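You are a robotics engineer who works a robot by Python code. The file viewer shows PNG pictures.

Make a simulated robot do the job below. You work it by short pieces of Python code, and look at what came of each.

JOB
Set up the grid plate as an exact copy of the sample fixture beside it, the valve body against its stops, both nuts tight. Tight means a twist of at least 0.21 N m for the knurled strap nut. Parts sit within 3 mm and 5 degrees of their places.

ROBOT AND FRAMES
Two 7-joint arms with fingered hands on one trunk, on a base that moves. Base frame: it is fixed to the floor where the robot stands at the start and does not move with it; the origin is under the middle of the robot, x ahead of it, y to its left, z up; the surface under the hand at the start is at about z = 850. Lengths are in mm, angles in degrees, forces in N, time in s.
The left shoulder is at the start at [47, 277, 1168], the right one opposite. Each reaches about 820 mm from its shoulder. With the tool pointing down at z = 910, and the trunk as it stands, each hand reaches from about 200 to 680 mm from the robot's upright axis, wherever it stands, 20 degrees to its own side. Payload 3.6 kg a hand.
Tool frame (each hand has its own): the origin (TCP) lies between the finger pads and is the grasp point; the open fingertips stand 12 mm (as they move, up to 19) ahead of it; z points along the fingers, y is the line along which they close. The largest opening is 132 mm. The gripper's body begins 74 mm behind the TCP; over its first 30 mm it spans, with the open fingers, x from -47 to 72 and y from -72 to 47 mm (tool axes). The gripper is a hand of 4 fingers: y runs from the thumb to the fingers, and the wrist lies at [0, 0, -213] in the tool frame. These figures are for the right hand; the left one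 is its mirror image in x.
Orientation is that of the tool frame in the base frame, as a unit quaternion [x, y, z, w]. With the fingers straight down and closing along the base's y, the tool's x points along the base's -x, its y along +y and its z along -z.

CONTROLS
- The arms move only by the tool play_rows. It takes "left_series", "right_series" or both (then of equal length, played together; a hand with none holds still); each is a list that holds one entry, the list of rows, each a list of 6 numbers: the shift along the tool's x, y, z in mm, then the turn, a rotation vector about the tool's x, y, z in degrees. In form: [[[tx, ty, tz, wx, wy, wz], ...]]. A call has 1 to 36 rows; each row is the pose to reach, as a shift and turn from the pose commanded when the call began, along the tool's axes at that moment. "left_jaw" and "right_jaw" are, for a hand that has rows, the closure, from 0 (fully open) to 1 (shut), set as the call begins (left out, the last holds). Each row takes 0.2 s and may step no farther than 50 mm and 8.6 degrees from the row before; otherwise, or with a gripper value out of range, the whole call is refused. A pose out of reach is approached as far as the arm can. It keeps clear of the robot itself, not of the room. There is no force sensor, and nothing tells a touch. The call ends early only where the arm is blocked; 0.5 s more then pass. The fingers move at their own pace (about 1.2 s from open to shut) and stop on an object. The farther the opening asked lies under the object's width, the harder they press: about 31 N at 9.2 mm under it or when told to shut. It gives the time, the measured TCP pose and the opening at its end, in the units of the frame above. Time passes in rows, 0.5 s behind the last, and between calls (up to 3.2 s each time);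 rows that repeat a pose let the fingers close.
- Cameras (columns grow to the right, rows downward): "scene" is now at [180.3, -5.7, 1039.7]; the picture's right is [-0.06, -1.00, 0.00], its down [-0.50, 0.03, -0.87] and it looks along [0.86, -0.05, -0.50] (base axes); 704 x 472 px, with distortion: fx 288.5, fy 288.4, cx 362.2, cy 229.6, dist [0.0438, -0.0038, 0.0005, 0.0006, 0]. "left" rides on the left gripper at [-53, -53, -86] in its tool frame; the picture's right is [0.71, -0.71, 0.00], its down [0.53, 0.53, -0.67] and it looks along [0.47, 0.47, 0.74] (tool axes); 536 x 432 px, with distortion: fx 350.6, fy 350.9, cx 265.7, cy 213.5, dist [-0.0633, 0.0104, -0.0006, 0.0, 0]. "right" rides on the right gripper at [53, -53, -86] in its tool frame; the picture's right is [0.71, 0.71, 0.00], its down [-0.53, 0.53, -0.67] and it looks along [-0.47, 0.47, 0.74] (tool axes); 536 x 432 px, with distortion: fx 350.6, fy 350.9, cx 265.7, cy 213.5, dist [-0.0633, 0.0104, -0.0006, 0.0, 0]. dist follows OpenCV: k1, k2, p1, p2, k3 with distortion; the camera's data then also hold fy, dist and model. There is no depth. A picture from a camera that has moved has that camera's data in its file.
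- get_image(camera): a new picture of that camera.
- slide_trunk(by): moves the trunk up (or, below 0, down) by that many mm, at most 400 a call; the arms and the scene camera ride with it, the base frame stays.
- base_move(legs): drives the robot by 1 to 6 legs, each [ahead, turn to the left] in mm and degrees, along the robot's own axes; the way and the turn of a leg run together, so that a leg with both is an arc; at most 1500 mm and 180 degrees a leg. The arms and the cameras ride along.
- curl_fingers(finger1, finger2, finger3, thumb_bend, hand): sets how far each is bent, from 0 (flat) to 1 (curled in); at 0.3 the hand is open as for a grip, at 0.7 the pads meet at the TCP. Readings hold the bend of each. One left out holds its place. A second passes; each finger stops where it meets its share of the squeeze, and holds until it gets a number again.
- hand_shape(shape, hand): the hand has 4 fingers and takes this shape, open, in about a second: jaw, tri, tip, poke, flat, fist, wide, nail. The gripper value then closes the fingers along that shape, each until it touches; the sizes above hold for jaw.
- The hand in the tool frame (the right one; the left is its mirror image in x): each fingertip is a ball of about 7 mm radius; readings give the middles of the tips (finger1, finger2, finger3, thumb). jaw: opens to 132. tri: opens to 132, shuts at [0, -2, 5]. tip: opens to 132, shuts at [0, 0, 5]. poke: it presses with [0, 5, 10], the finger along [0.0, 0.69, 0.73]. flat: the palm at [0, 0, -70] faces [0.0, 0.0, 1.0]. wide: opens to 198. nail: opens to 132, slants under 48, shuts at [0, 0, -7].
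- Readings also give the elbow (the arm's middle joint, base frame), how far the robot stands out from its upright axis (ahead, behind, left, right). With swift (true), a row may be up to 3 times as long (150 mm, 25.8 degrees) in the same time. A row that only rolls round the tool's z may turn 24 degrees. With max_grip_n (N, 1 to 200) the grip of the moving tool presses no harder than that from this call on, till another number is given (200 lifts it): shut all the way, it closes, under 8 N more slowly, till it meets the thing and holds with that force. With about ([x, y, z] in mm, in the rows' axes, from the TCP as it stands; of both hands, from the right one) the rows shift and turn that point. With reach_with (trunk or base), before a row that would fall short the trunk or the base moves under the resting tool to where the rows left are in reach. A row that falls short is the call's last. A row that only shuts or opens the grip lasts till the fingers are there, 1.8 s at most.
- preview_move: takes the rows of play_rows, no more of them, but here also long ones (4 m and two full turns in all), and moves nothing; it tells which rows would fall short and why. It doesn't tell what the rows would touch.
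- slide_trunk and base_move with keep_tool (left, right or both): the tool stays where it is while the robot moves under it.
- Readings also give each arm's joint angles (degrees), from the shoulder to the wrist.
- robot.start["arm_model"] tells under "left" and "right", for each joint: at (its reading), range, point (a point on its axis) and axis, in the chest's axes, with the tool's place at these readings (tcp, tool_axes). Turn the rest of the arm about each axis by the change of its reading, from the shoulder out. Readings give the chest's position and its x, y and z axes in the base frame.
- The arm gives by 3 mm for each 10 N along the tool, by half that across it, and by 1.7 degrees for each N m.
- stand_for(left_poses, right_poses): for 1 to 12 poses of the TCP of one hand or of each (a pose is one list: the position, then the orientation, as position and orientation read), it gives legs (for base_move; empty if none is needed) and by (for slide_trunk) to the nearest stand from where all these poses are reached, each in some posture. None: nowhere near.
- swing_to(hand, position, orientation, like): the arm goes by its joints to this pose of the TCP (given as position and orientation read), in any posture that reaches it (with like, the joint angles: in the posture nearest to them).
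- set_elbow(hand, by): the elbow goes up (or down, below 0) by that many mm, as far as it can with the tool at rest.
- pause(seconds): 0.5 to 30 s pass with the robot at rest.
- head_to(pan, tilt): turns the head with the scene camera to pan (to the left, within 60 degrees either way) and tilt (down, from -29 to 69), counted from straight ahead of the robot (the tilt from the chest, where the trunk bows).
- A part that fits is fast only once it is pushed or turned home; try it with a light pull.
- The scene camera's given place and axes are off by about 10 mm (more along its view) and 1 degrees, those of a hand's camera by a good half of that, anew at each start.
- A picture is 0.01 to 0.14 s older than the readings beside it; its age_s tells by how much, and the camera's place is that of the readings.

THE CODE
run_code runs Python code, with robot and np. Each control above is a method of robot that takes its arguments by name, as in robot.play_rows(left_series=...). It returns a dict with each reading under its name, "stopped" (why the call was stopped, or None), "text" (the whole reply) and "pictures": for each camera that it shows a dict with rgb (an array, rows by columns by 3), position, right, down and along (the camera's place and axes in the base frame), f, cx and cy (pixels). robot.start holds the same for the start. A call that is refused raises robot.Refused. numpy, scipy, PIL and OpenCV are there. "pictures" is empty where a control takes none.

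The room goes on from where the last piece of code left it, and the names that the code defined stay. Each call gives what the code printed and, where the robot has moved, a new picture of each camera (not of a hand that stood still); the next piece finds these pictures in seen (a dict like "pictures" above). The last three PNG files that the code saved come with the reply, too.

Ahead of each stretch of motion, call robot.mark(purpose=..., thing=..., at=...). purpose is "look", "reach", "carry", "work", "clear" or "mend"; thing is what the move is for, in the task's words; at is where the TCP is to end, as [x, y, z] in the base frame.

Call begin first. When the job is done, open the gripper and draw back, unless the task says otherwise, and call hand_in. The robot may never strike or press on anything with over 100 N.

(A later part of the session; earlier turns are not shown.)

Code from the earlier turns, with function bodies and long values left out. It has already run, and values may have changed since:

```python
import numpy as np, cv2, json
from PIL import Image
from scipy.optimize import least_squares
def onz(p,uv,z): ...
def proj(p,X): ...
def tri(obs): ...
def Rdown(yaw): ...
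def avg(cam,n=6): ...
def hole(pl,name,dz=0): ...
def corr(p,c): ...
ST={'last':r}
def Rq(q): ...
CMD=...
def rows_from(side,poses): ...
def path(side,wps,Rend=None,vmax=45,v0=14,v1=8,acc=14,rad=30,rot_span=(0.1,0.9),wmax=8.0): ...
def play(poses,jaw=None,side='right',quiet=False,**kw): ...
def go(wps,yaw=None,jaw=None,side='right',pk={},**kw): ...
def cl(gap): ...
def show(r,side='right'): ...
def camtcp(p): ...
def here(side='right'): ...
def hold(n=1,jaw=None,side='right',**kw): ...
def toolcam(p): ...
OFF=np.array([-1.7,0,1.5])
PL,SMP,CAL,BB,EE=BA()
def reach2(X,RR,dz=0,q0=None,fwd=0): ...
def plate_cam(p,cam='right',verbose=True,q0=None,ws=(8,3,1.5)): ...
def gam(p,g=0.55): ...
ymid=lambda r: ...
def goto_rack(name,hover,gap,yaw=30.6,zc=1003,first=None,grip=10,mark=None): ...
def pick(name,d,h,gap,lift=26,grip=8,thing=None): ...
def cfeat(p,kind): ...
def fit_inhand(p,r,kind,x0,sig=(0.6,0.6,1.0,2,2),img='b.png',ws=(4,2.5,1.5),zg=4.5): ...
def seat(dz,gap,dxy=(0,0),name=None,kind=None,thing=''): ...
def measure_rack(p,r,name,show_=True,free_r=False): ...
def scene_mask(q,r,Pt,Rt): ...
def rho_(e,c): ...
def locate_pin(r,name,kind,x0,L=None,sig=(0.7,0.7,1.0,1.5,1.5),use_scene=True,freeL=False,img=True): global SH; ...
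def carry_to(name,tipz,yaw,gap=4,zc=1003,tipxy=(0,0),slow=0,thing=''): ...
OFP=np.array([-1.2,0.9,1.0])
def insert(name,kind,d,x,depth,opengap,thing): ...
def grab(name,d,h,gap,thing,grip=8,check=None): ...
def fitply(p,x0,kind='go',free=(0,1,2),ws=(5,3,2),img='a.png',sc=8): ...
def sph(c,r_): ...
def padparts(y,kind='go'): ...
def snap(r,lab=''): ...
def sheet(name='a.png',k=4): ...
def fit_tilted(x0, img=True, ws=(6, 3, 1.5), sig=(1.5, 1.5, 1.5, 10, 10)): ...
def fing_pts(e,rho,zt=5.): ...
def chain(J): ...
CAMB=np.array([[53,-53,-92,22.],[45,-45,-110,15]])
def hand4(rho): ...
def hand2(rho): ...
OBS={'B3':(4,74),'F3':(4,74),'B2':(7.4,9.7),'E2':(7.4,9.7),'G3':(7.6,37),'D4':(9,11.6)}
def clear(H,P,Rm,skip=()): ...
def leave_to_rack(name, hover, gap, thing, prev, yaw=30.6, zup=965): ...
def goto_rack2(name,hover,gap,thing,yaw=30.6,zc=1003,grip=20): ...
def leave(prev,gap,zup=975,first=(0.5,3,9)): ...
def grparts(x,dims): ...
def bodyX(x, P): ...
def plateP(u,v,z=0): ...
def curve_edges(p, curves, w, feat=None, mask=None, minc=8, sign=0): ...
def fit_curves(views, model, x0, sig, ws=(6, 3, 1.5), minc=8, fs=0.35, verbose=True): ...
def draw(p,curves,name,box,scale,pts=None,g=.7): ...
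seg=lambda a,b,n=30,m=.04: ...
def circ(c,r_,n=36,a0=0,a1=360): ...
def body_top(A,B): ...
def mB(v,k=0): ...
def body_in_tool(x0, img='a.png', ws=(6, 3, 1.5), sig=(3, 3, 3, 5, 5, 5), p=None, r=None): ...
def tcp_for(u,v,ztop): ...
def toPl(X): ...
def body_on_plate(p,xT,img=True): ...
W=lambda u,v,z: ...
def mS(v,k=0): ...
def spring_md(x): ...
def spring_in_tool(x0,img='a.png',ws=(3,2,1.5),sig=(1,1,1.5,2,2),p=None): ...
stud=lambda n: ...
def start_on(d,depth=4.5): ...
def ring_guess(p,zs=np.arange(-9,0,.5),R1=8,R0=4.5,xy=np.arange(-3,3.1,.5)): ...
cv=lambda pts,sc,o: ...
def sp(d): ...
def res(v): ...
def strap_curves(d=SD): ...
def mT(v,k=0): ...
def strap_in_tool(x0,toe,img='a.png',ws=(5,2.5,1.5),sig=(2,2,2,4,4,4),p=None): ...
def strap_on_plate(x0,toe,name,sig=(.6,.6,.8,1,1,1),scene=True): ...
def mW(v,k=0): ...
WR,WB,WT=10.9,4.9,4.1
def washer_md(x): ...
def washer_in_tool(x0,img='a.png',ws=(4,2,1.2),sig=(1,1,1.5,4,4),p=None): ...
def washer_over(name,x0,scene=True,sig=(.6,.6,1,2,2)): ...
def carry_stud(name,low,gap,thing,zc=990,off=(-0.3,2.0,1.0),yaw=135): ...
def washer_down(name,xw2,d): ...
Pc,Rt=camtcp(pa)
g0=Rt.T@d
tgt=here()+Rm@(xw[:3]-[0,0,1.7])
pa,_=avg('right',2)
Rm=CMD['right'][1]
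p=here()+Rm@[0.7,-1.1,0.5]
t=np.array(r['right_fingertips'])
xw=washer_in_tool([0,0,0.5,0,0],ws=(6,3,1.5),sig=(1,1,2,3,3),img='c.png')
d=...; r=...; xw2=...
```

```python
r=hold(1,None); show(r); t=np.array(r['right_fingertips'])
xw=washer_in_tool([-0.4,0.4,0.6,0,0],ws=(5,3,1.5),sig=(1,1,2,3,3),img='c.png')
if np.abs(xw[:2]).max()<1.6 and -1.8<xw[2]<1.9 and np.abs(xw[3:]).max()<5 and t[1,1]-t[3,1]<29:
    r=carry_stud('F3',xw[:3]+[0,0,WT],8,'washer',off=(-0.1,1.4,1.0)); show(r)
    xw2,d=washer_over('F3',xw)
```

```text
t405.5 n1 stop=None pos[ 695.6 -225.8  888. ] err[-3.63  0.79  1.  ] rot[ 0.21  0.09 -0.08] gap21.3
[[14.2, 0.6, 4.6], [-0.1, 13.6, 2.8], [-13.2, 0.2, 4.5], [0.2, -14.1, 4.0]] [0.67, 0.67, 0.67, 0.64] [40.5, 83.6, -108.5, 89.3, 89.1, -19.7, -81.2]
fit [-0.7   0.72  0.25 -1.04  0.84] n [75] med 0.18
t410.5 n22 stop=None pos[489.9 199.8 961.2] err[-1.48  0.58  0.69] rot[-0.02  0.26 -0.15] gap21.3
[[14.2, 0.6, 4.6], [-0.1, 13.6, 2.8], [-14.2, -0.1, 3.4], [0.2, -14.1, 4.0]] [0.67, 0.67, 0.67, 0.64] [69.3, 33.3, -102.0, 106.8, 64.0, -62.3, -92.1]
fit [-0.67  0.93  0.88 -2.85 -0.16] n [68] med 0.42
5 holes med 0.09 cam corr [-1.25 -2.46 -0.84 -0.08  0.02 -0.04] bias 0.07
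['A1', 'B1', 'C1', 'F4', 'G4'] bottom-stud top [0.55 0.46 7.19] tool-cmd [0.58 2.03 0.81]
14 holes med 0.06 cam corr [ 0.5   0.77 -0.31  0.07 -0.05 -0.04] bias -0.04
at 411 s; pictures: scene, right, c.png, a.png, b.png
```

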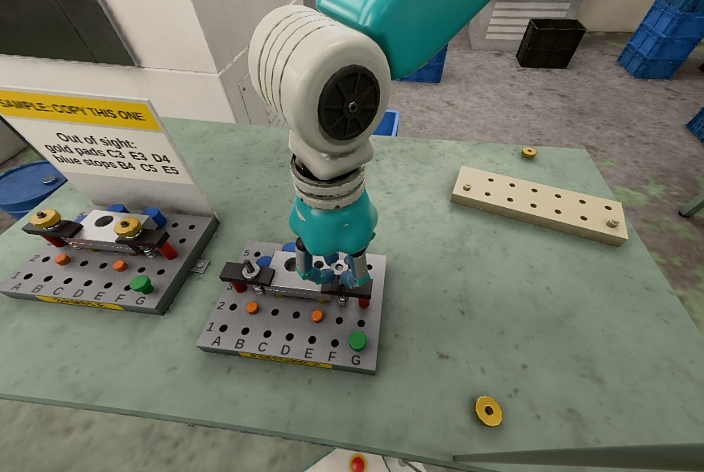

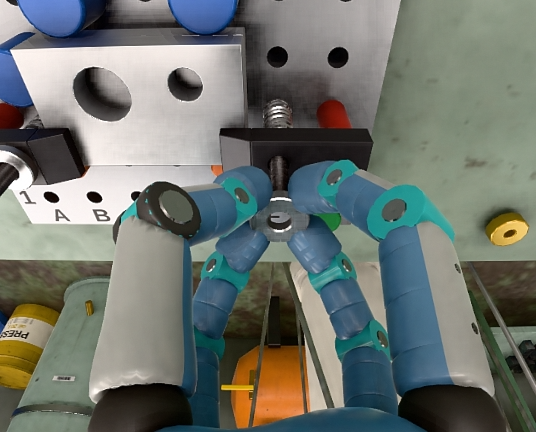

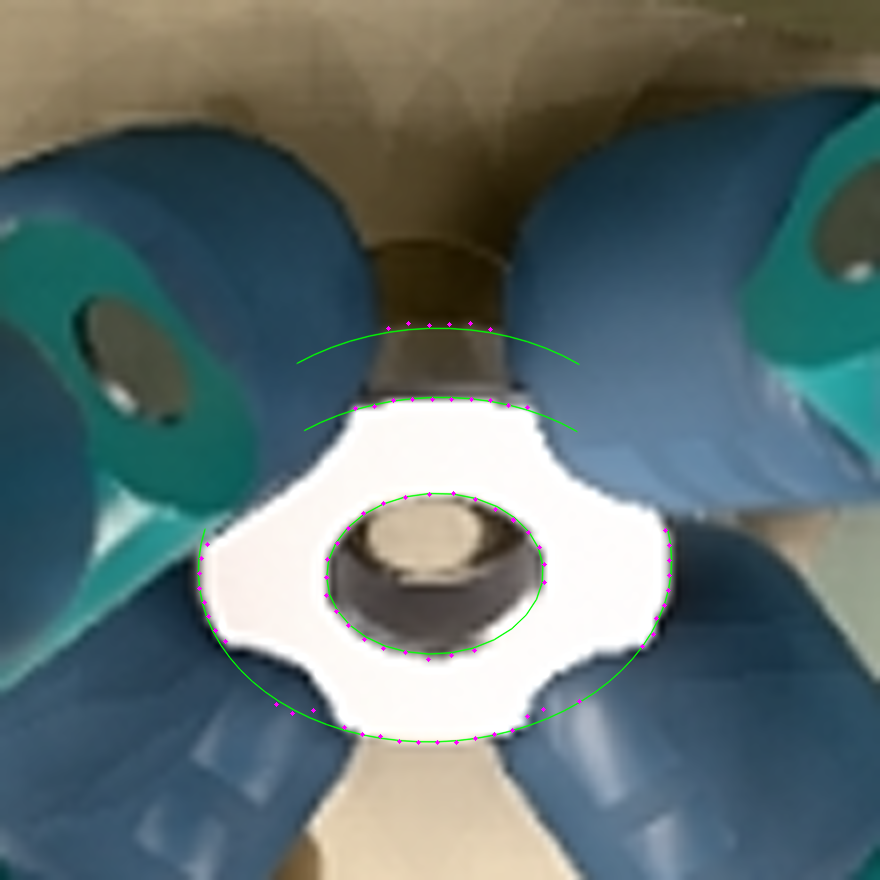

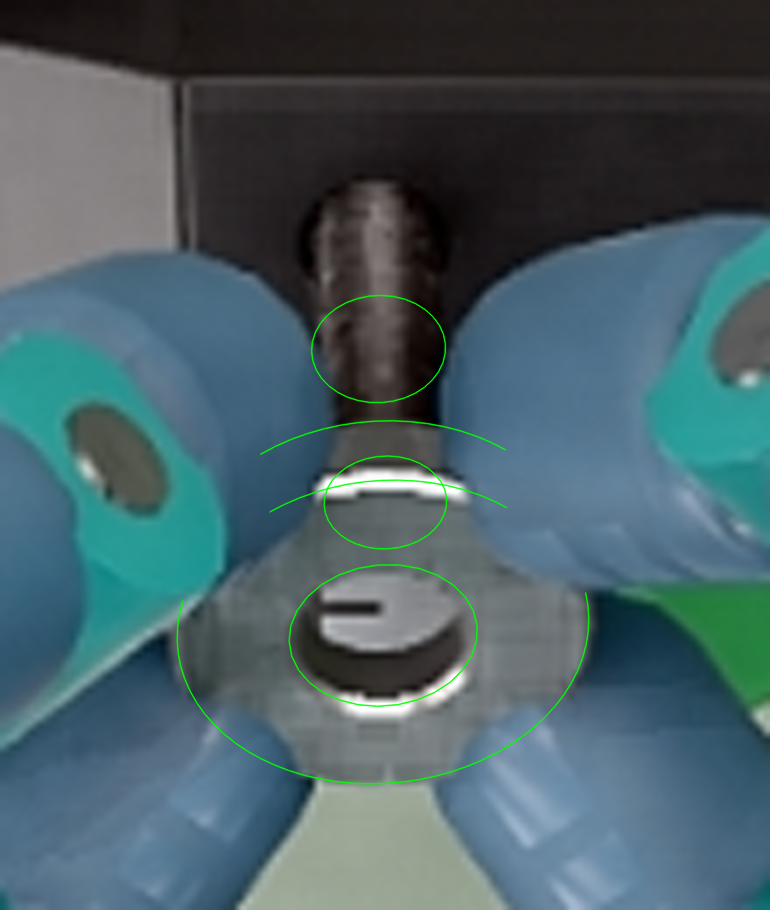

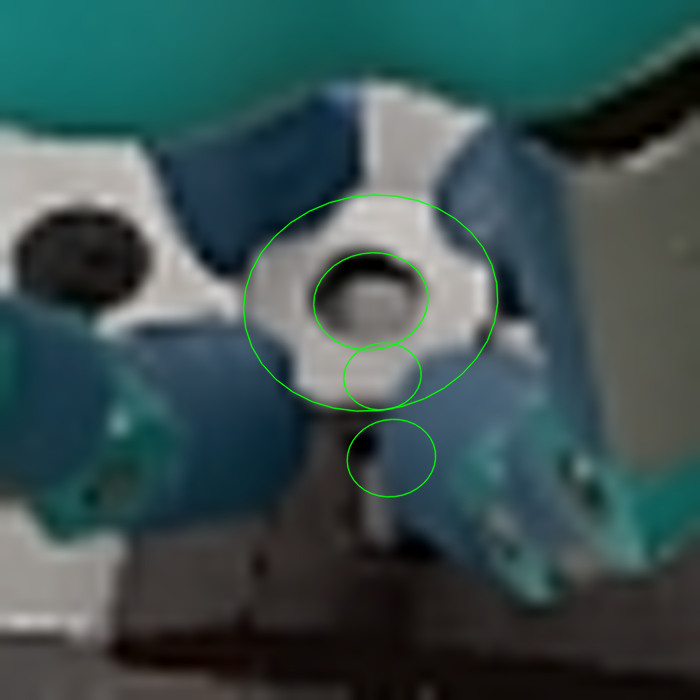

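```python
washer_down('F3',np.array([-0.6,0.8,0.4,-1,0.]),np.array([0.3,0.4,7.5]))
s_,_=avg('scene',5); qs,ms=plate_cam(s_,'scene'); SS3=qs
T=[cv2.resize(gam(qs,.8)['rgb'][b[1]:b[3],b[0]:b[2]],None,fx=sc,fy=sc,interpolation=cv2.INTER_CUBIC) for b,sc in (((462,386,512,436),10),((513,138,543,168),50/3),((102,205,152,255),10))]
Image.fromarray(np.hstack([t[:500,:500] for t in T])).save('c.png')
```

```text
t411.8 n5 stop=None pos[490.8 199.2 947.5] err[-0.28  0.38  0.49] rot[-0.02  0.26 -0.15] gap21.3
[[14.2, 0.6, 4.6], [-0.1, 13.6, 2.8], [-14.2, -0.1, 3.4], [0.2, -14.1, 4.0]] [0.67, 0.67, 0.67, 0.64] [67.9, 32.3, -102.7, 104.9, 62.8, -61.4, -92.4]
fit [-0.46  0.57  0.01 -0.45 -0.47] n [69] med 0.22
4 holes med 0.09 cam corr [-0.34 -0.02 -1.52 -0.13  0.01 -0.04] bias 0.11
['A1', 'B1', 'F4', 'G4'] bottom-stud top [ 0.46 -0.21 -5.89] tool-cmd [0.38 1.64 0.36]
True
t412.7 n3 stop=None pos[488.6 199.4 938.3] err[-2.02  0.37  1.4 ] rot[-0.02  0.26 -0.15] gap21.3
[[14.2, 0.6, 4.6], [-0.1, 13.6, 2.8], [-14.2, -0.1, 3.4], [0.2, -14.1, 4.0]] [0.67, 0.67, 0.67, 0.64] [67.0, 31.5, -103.2, 103.5, 62.0, -60.7, -92.6]
t413.9 n2 stop=None pos[488.4 199.2 938.4] err[-2.22  0.17  1.5 ] rot[-0.02  0.26 -0.15] gap34.1
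[[24.2, -0.6, 5.1], [0.2, 23.4, 5.0], [-22.3, 0.1, 4.4], [0.2, -22.7, 4.9]] [0.6, 0.61, 0.6, 0.59] [67.0, 31.5, -103.1, 103.5, 62.0, -60.7, -92.6]
5 holes med 0.11 cam corr [-0.18 -1.82 -0.44 -0.15 -0.03 -0.08] bias 0.08
14 holes med 0.07 cam corr [ 0.52  0.78 -0.31  0.08 -0.04 -0.03] bias -0.03
at 414 s; pictures: scene, right, a.png, b.png, c.png
```

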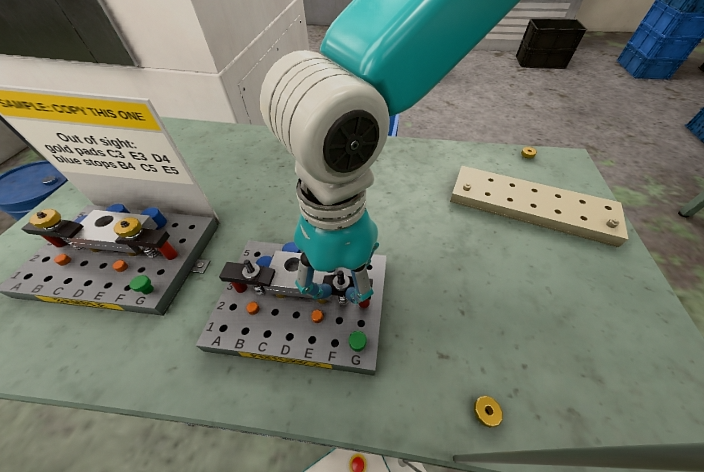

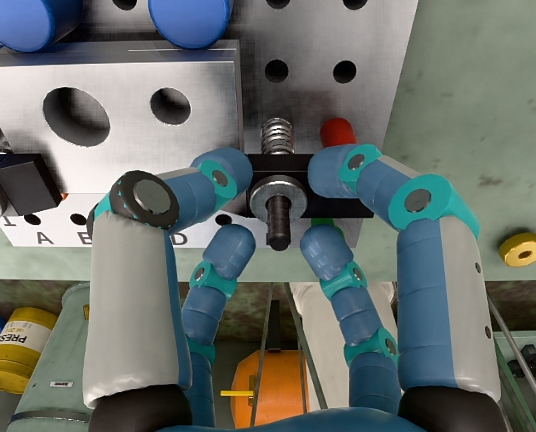

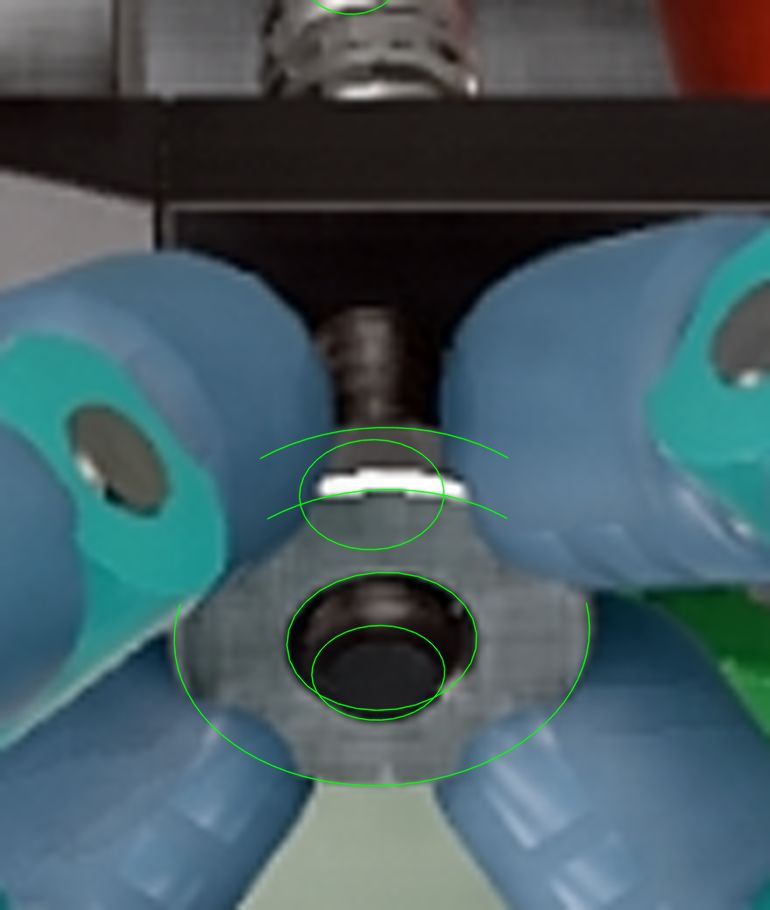

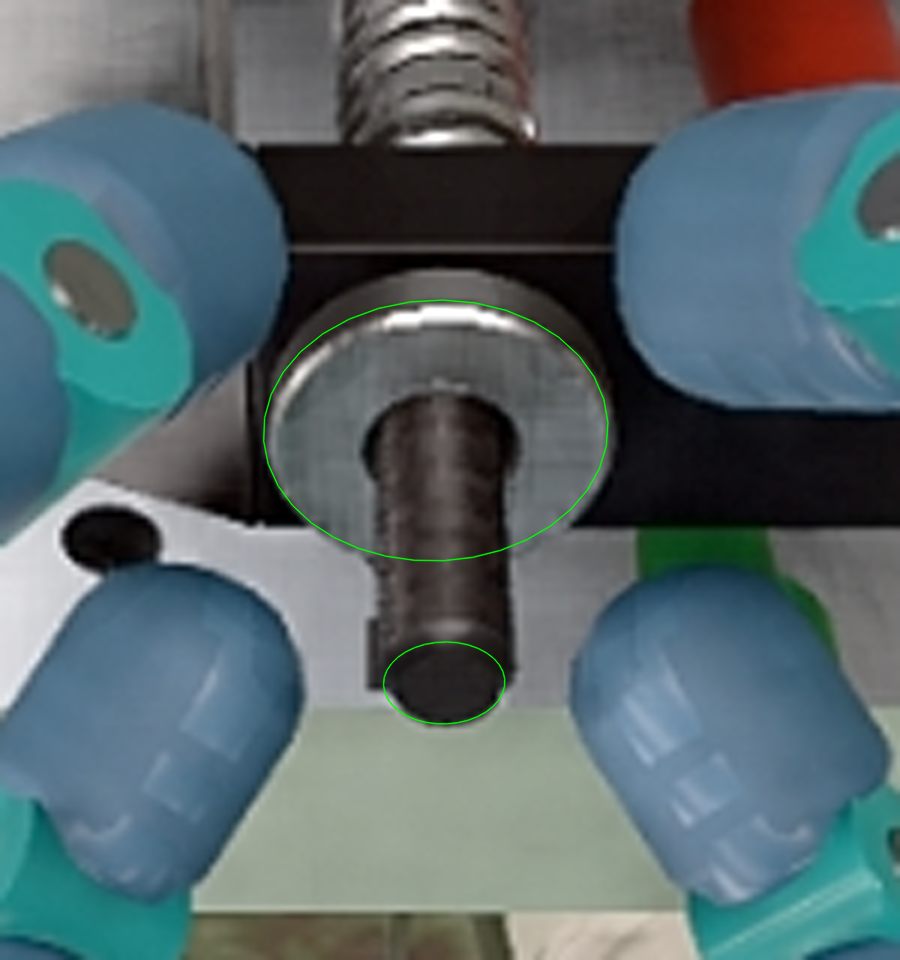

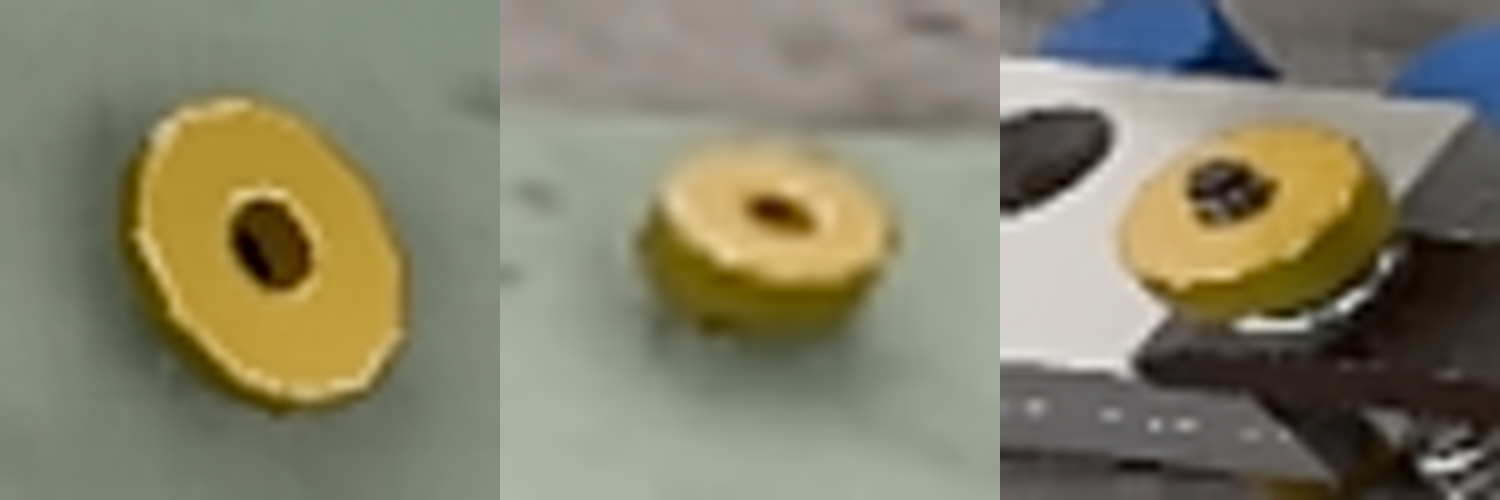

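```python
import inspect
s_,_=avg('scene',6); SS4,ms=plate_cam(s_,'scene')
Image.fromarray(cv2.resize(gam(s_,.8)['rgb'],None,fx=2,fy=2,interpolation=cv2.INTER_CUBIC)).save('a.png')
draw(SS4,[], 'b.png',(465,388,515,435),16,g=.8)
draw(SS4,[], 'c.png',(510,133,550,168),20,g=.8)
print(SS4['position'])
```

```text
14 holes med 0.07 cam corr [ 0.52  0.75 -0.3   0.08 -0.04 -0.03] bias -0.03
[ 309.16  145.79 1256.1 ]
at 414 s; pictures: a.png, b.png, c.png
```

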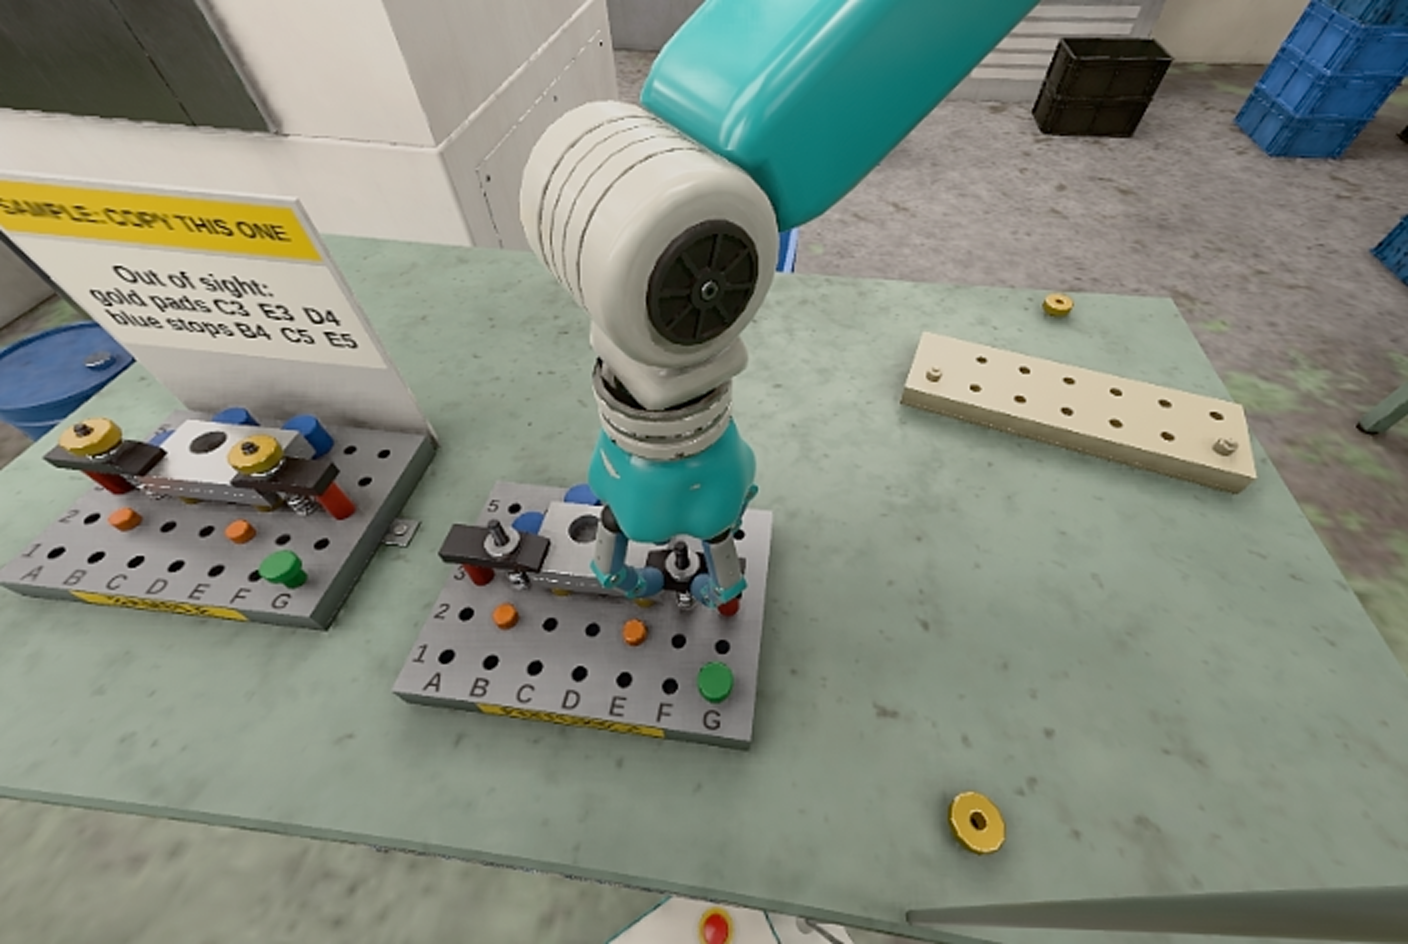

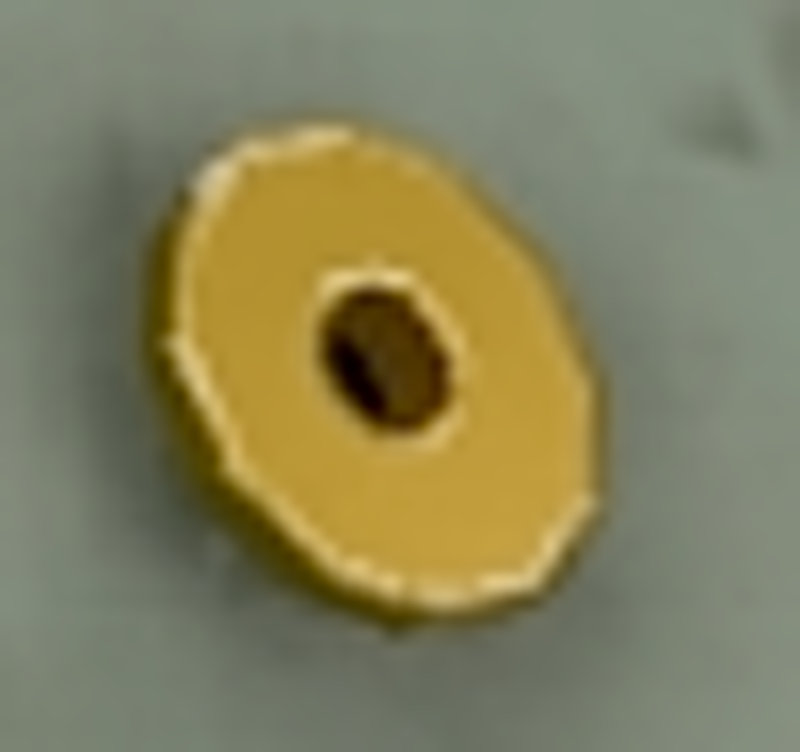

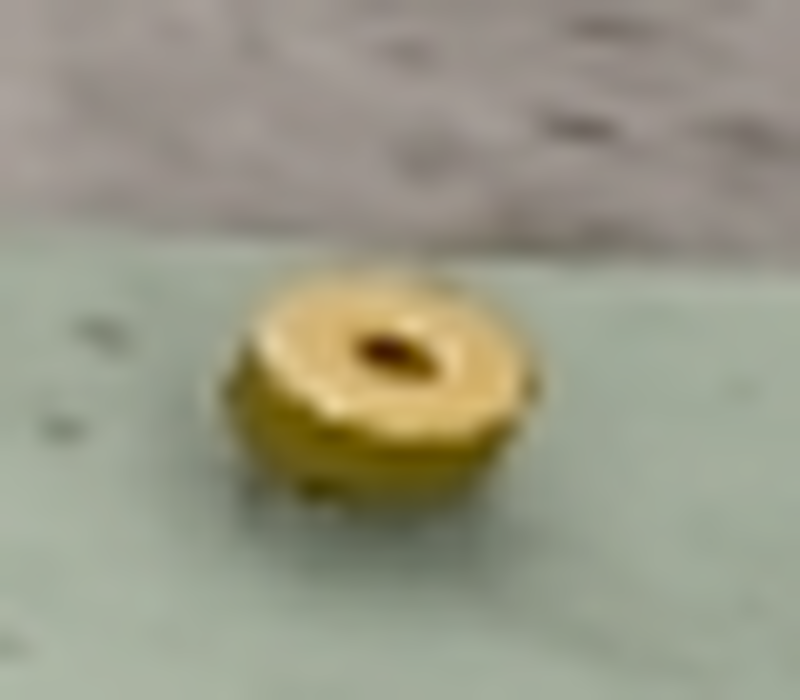

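```python
NH=15.5
c0=onz(SS4,[488.7,410.2],851+NH); print(c0)
x,D=fit_curves([(SS4,None)],lambda x,k:[circ([x[0],x[1],851+NH],x[2]),circ([x[0],x[1],851+NH],x[3])],[c0[0],c0[1],16,4.3],[3,3,1,1],ws=(2,1.2))
N1=np.r_[x[:2],851+NH]
draw(SS4,[circ(N1,x[2]),circ(N1,x[3]),circ(N1-[0,0,9],x[2]),circ(N1-[0,0,NH],9)],'a.png',(465,388,515,435),16,g=.8)
c2=onz(SS4,[529.3,150.2],851+NH); print(c2)
draw(SS4,[circ(c2,16),circ(c2,4),circ(c2-[0,0,9],16),circ(c2-[0,0,NH],9)],'b.png',(510,133,550,168),20,g=.8)
for yaw in (135,165,180,195):
    print(yaw,reach2(N1+[0,0,0],Rdown(yaw)),reach2(N1+[0,0,70],Rdown(yaw)),reach2(hole(PL,'B3',90),Rdown(yaw)))
print(robot.start['arm_model']['right'])
print(OBS, CAMB)
```

```text
[387.54  11.64 866.5 ]
fit [387.67  11.86  14.29   4.32] n [69] med 0.12
[ 915.27 -140.73  866.5 ]
135 (array([  45.9 ,   37.7 , -118.99,  120.44,   22.79,  -65.88,  -68.03]), np.float64(0.05023273700640963)) (array([  52.1 ,   41.36, -117.95,  134.72,   26.44,  -73.73,  -65.  ]), np.float64(0.05817926240760232)) (array([  72.68,   15.36,  -96.66,   78.64,   76.46,  -63.87, -104.95]), np.float64(0.02145629173332067))
165 (array([  51.41,   34.22, -125.21,  120.24,   22.9 ,  -63.14,  -90.9 ]), np.float64(0.03077784222771088)) (array([  57.89,   37.96, -123.8 ,  134.52,   26.37,  -70.57,  -88.4 ]), np.float64(0.06492046030335932)) (array([  75.34,   14.94, -100.24,   78.6 ,   79.49,  -60.87, -134.24]), np.float64(0.01586536620704741))
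180 (array([  54.01,   32.24, -128.15,  120.13,   22.84,  -61.75, -102.24]), np.float64(0.0279668088585156)) (array([  60.66,   36.01, -126.59,  134.41,   26.21,  -68.96,  -99.97]), np.float64(0.07764625094763973)) (array([  76.45,   14.71, -101.74,   78.58,   80.79,  -59.59, -148.99]), np.float64(0.008577942465450482))
195 (array([  56.48,   30.13, -130.99,  120.02,   22.69,  -60.37, -113.53]), np.float64(0.028511660770176313)) (array([  63.34,   33.9 , -129.27,  134.3 ,   25.96,  -67.35, -111.45]), np.float64(0.09736300159174247)) (array([  77.51,   14.46, -103.17,   78.56,   82.03,  -58.37, -163.78]), np.float64(0.0057678310050099536))
{'at': [90.71, 43.79, -47.6, 116.74, 108.91, -110.08, 6.4], 'range': [[-66.0, 170.0], [-23.0, 147.0], [-147.0, 147.0], [2.0, 144.0], [-164.0, 164.0], [-115.0, 115.0], [-172.0, 172.0]], 'point': [[18.9, -214.6, 1.5], [38.9, -276.6, 20.9], [122.6, -316.3, 34.4], [327.2, -384.8, 79.0], [344.2, -298.9, 120.1], [321.7, -116.1, 186.7], [323.3, -116.1, 131.7]], 'axis': [[-0.0003, -0.9553, 0.2955], [0.0134, -0.2955, -0.9553], [0.894, -0.4244, 0.1438], [-0.3119, -0.3589, 0.8797], [-0.1148, 0.9334, 0.3401], [0.9933, 0.1115, 0.0293], [0.0295, -0.0001, -0.9996]], 'slides': [False, False, False, False, False, False, False], 'tcp': [328.0, -116.2, -26.1], 'tool_axes': [[-0.9996, -0.0001, -0.0295], [-0.0001, 1.0, -0.0001], [0.0295, -0.0001, -0.9996]]}
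{'B3': (4, 74), 'F3': (4, 74), 'B2': (7.4, 9.7), 'E2': (7.4, 9.7), 'G3': (7.6, 37), 'D4': (9, 11.6), 'C3': (9, 11.6), 'E3': (9, 11.6), 'B4': (13.2, 26), 'C5': (13.2, 26), 'E5': (13.2, 26), 'A3': (7.6, 38), 'G1': (11, 24)} [[  53.  -53.  -92.   22.]
 [  45.  -45. -110.   15.]]
at 414 s; pictures: a.png, b.png
```

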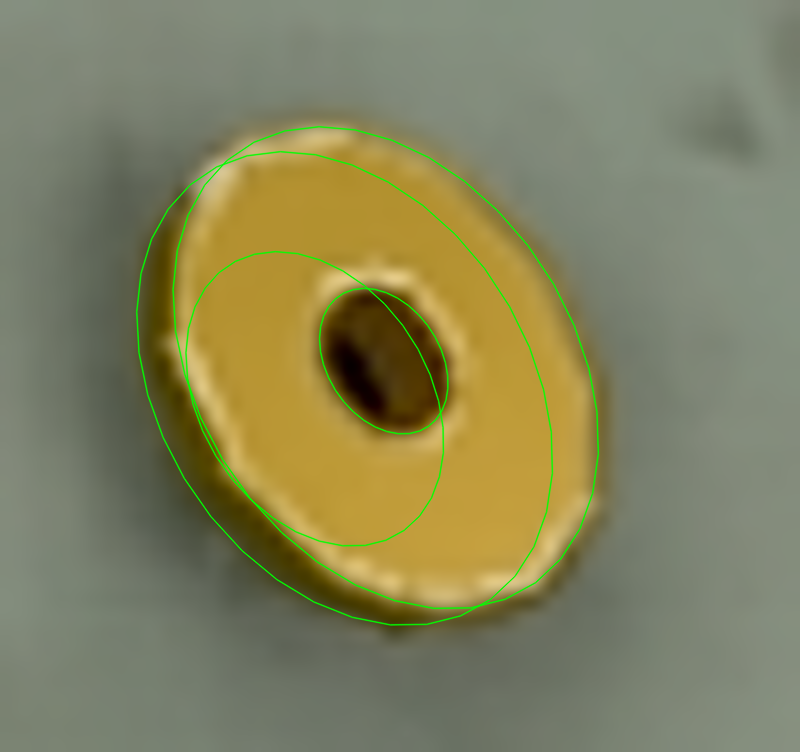

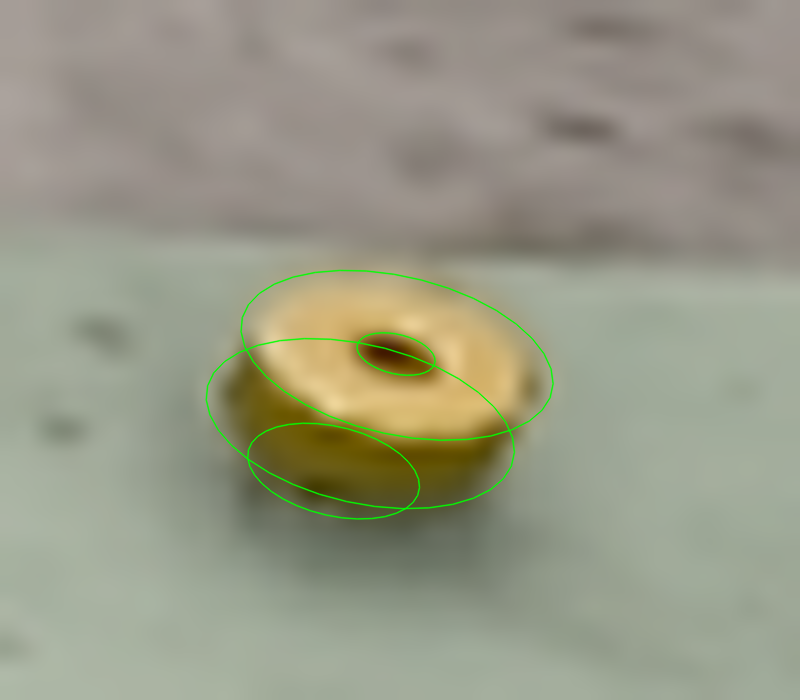

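```python
p=here(); Rf=Rdown(195); tgt=N1+[0,0,32]; u=(tgt-p)[:2]; u/=np.linalg.norm(u)
ps=path('right',[[p[0],p[1],985],np.r_[p[:2]+u*90,990],np.r_[tgt[:2],945],tgt],Rf,rad=[16,50,25],rot_span=(.2,.85),v0=8,v1=6,acc=10,vmax=42)
pv=robot.preview_move(right_series=[rows_from('right',ps)]); print(pv['text'][:400]); print(len(ps))
print([clear(hand4(31),P,R_) for P,R_ in ps[:8]])
if 'every row' in pv['text']:
    robot.mark(purpose="reach",thing="knurled strap nut",at=tgt.tolist()); r=play(ps,cl(50)); show(r)
```

```text
every row is in reach
right fingertips at the last pose, as now bent (base frame): [[408.0, 18.0, 894.0], [391.0, -10.0, 894.0], [363.0, 6.0, 894.0], [380.0, 35.0, 894.0]]
13
[{'F3': 17.4, 'G3': 27.7, 'E5': 42.5}, {'F3': 23.1, 'G3': 48.9, 'E5': 62.8}, {'F3': 24.4, 'G3': 61.5, 'G1': 76.2}, {'F3': 28.8, 'G3': 62.4, 'G1': 75.2}, {'F3': 44.5, 'G3': 63.5, 'G1': 75.3}, {'F3': 62.7, 'G3': 69.7, 'G1': 74.8}, {'G1': 74.5, 'G3': 81.6, 'F3': 82.6}, {'plate': 79.5, 'G1': 80.2, 'G3': 98.0}]
t416.9 n13 stop=None pos[384.9  13.1 899.9] err[-2.77  1.24  1.4 ] rot[-0.14  0.21 -0.07] gap50.5
[[31.1, 0.0, 6.0], [-0.1, 32.5, 4.7], [-32.6, 0.7, 5.1], [0.0, -31.7, 5.1]] [0.55, 0.55, 0.55, 0.55] [60.3, 31.2, -130.7, 127.4, 24.3, -63.9, -111.3]
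at 417 s; pictures: scene, right
```

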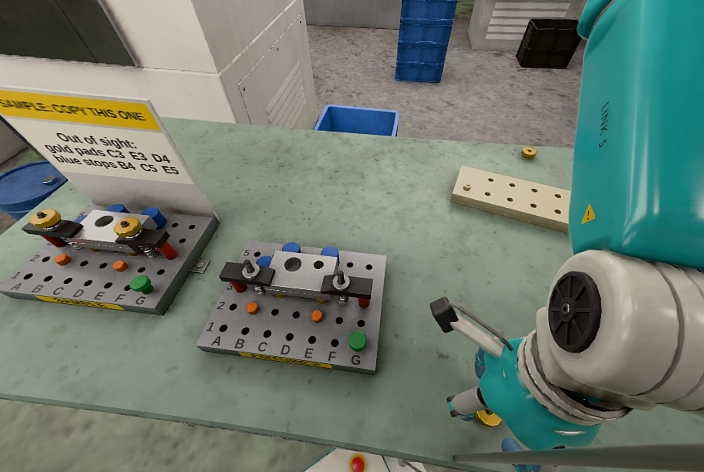

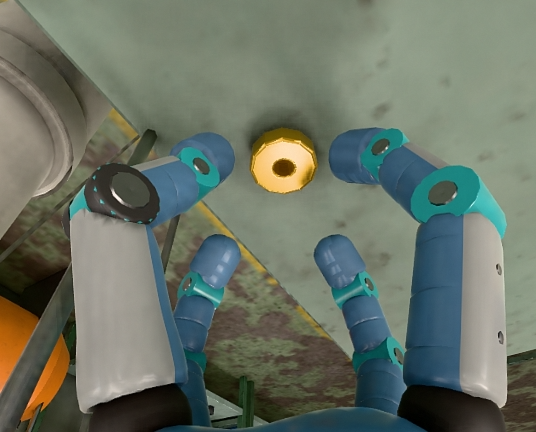

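```python
p,_=avg('right',4); HN1=p; tc=toolcam(p)
Pt,Rt=camtcp(p); print(Pt)
draw(tc,[], 'a.png',(235,110,335,210),9,g=1.0)
# ray to bore centre
q=corr(p,CAL['right'])
print(onz(q,[283,167],851+NH), tri([(q,[283,167]),(SS4,proj(SS4,N1))]) if True else '')
s_,_=avg('scene',6); SS5,ms=plate_cam(s_,'scene')
draw(SS5,[], 'b.png',(95,200,175,260),12,g=.8)
```

```text
[382.96  12.66 900.41]
[384.9   10.74 866.5 ] (array([386.52,  13.83, 871.68]), [0.2, 0.2])
15 holes med 0.06 cam corr [ 0.5   0.63 -0.51  0.06 -0.02 -0.02] bias -0.04
at 417 s; pictures: a.png, b.png
```

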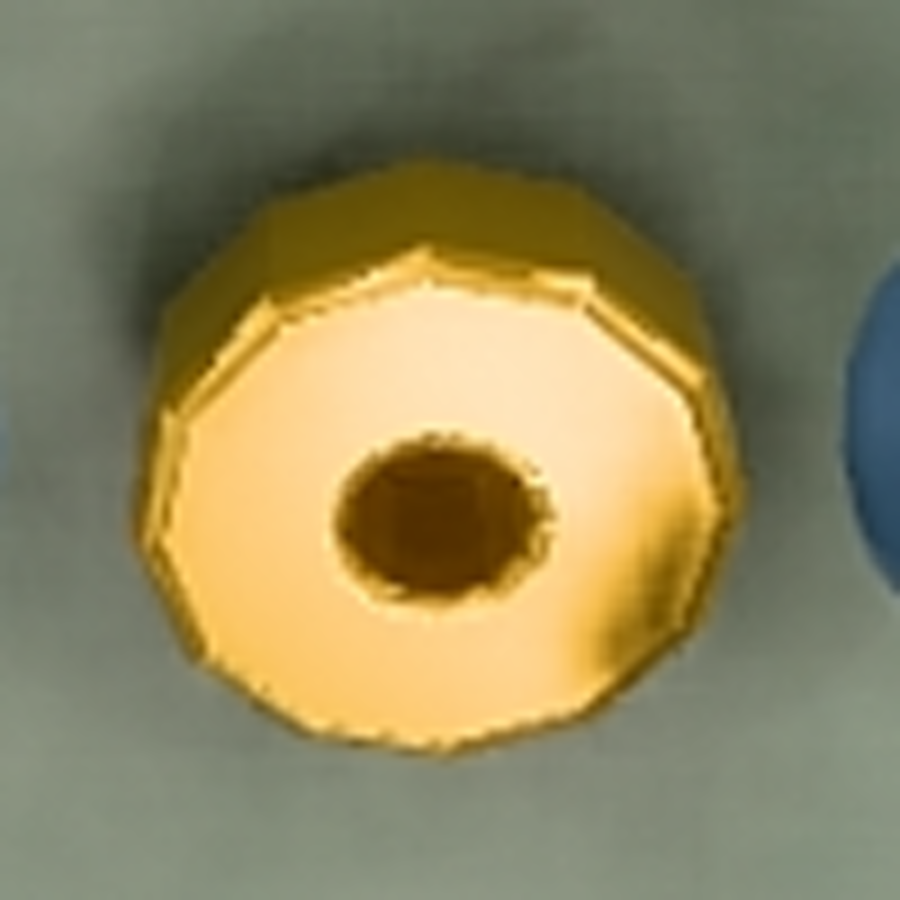

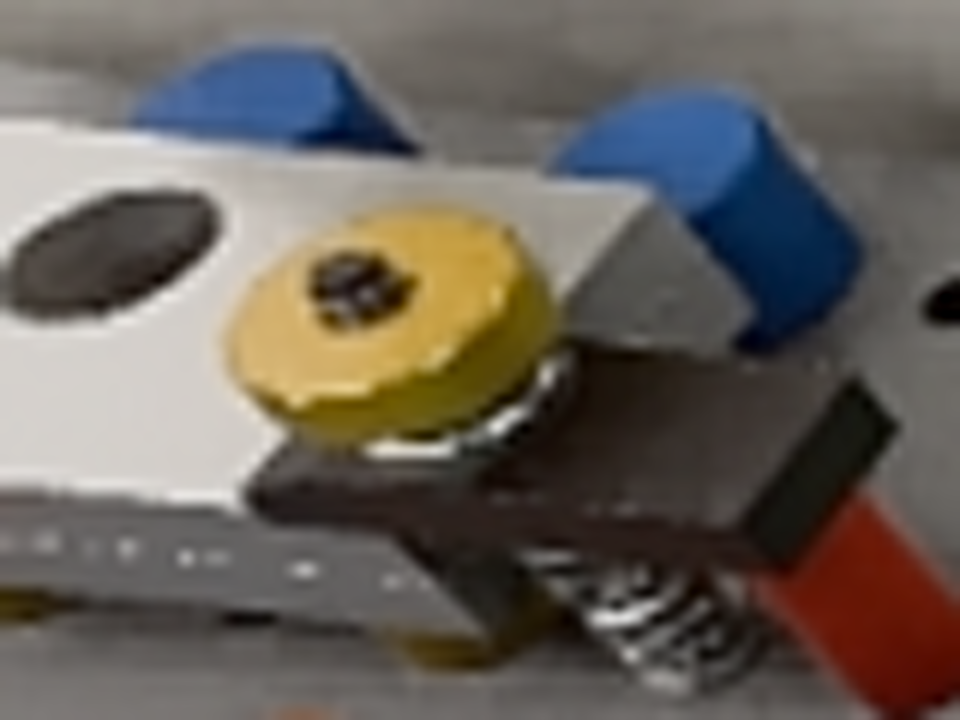

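```python
def gon(c,R_,ph,n=12): 
    t=np.radians(ph+30*np.arange(n)); return np.array(c,float)+np.c_[R_*np.cos(t),R_*np.sin(t),0*t]
U=(np.array([(428,248),(590,272),(702,375),(738,505),(695,632),(592,718),(447,755),(305,735),(198,657),(145,542),(168,413),(266,300)])+.5)/9-.5+[235,110]
Ub=(np.array([(428,158),(580,185),(688,290),(272,207),(172,312)])+.5)/9-.5+[235,110]; ib=[0,1,2,11,10]
for zt in (31,33,35):
    f=lambda x:np.r_[(proj(tc,gon([x[0],x[1],zt+.8],x[2],x[3]))-U).ravel(),(proj(tc,gon([x[0],x[1],zt+x[4]],x[2],x[3]))[ib]-Ub).ravel()]
    s=least_squares(f,[0,0,15,-45,8]); print(zt,s.x,np.abs(s.fun).mean())
r=ST['last']; print(r['right_position'],here())
print(OFF,OFP)
```

```text
31 [  2.55   1.4   14.29 -49.27   9.18] 0.34490605748101855
33 [  1.67   2.47  14.52 -49.27   9.31] 0.34490605696072363
35 [  0.78   3.54  14.75 -49.27   9.45] 0.3449060578964821
[384.9, 13.1, 899.9] [387.67  11.86 898.5 ]
[-1.7  0.   1.5] [-1.2  0.9  1. ]
at 417 s; pictures: none, as the robot has not moved
```

```python
Rm=CMD['right'][1]; p=here(); P0=np.array(ST['last']['right_position']); R0=Rq(ST['last']['right_orientation'])
tgt=p+Rm@np.array([1.67,2.47,32.0]); Rf=Rdown(199.3)
ps=path('right',[tgt+[0,0,12],tgt],Rf,rad=8,rot_span=(0,.7),v0=8,v1=4,acc=6)
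robot.mark(purpose="reach",thing="knurled strap nut",at=tgt.tolist()); r=play(ps,cl(44)); show(r)
p,_=avg('right',4); HN2=p; tc2=toolcam(p)
draw(tc2,[np.vstack([gon([0,0,1.8],14.5,-45)]*2)[:13],circ([0,0,1],4.3)], 'a.png',(225,150,335,260),8,g=1.0)
```

```text
t418.1 n4 stop=None pos[389.6  11.3 867.5] err[-0.32  1.39  1.  ] rot[0.07 0.25 0.04] gap44.6
[[28.0, -0.5, 5.1], [-0.2, 28.7, 4.0], [-28.5, 0.1, 5.6], [0.2, -28.2, 5.1]] [0.57, 0.57, 0.57, 0.56] [56.0, 31.5, -130.2, 120.9, 22.5, -60.7, -119.0]
at 418 s; pictures: scene, right, a.png
```

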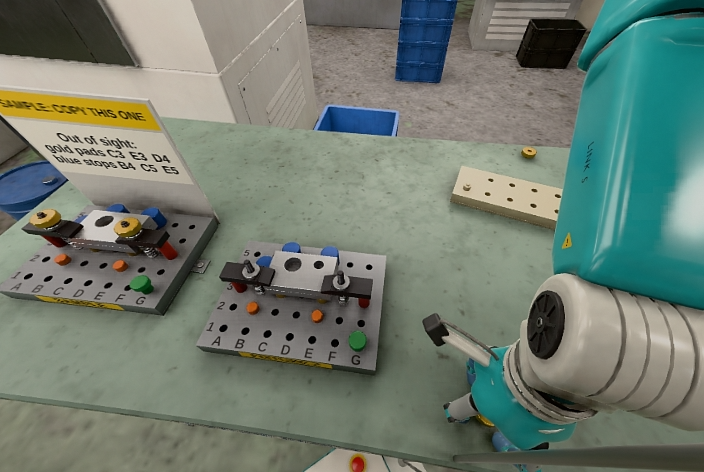

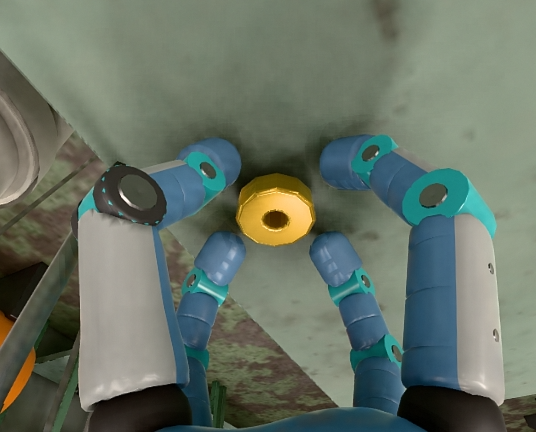

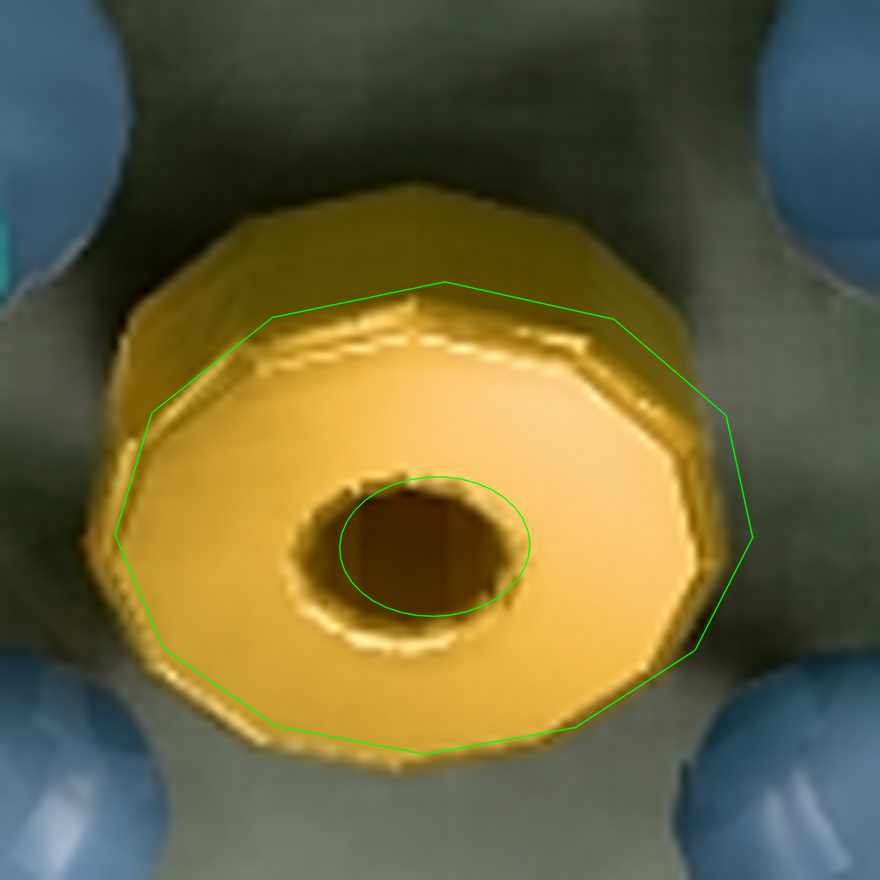

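```python
U2=(np.array([(414,299),(588,341),(697,440),(722,558),(667,672),(545,745),(398,769),(256,745),(146,660),(86,541),(130,437),(250,342)])+.5)/8-.5+[225,150]
Ub2=(np.array([(416,184),(580,224),(686,322),(248,220),(135,312)])+.5)/8-.5+[225,150]
P1=np.array(ST['last']['right_position']); R1=Rq(ST['last']['right_orientation'])
def f(x):
    A=gon([x[0],x[1],x[2]+.8],x[3],x[4]); B=gon([x[0],x[1],x[2]+x[5]],x[3],x[4])[ib]
    to0=lambda X:(P1+X@R1.T-P0-x[6:9])@R0
    return np.r_[(proj(tc2,A)-U2).ravel(),(proj(tc2,B)-Ub2).ravel(),(proj(tc,to0(A))-U).ravel(),(proj(tc,to0(B))-Ub).ravel(),x[6:9]/.5]
s=least_squares(f,[0,0,1,14.5,-45,9,0,0,0]); print(s.x,np.abs(s.fun).mean())
for R_ in (14.2,14.5,15):
    g_=lambda x:np.r_[(proj(tc2,gon([x[0],x[1],x[2]+.8],R_,x[3]))-U2).ravel(),(proj(tc2,gon([x[0],x[1],x[2]+x[4]],R_,x[3]))[ib]-Ub2).ravel()]
    print(R_,least_squares(g_,[0,0,1,-45,9]).x)
s_,_=avg('scene',6); SS5,ms=plate_cam(s_,'scene')
draw(SS5,[circ(P1+R1@[0,0,1],14.3)], 'b.png',(440,370,540,450),9,g=.8)
```

```text
[ -2.32   0.75   2.05  14.68 -44.63   9.31   0.98  -0.37  -0.08] 0.40207897953133287
14.2 [ -0.38  -1.34  -0.99 -44.49   9.01]
14.5 [ -1.6   -0.     0.95 -44.49   9.18]
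15 [ -3.63   2.23   4.18 -44.49   9.47]
15 holes med 0.06 cam corr [ 0.19  0.32 -0.45  0.02  0.01 -0.04] bias -0.04
at 418 s; pictures: b.png
```

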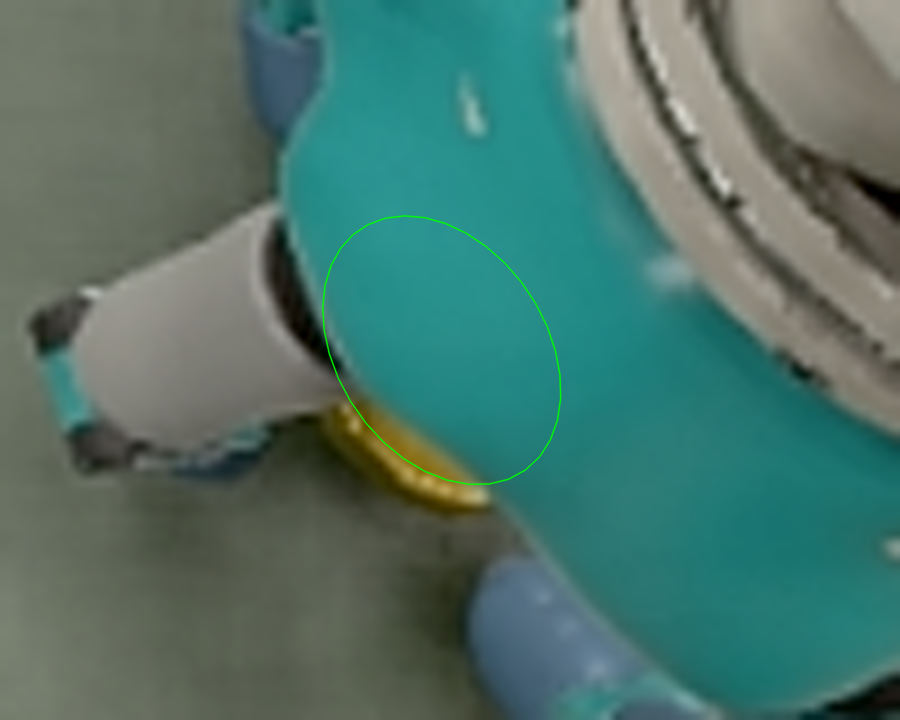

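```python
Rm=CMD['right'][1]; p=here()+Rm@np.array([-1.7,0.2,0.6])
r=play([(p,Rm)]*3,cl(18),max_grip_n=20); show(r)
p,_=avg('right',4); tc2=toolcam(p)
draw(tc2,[np.vstack([gon([0,0,1.0],14.5,-45)]*2)[:13],circ([0,0,.2],4.3)], 'a.png',(225,150,335,260),8,g=1.0)
```

```text
t419.1 n3 stop=None pos[386.5  10.  868. ] err[-1.88  0.84  2.1 ] rot[0.07 0.25 0.04] gap28.5
[[18.1, 0.3, 3.8], [-0.1, 18.3, 3.7], [-17.6, 0.7, 3.5], [-0.4, -18.2, 3.9]] [0.64, 0.64, 0.64, 0.62] [55.6, 31.3, -130.3, 120.8, 22.1, -60.9, -118.8]
at 419 s; pictures: scene, right, a.png
```

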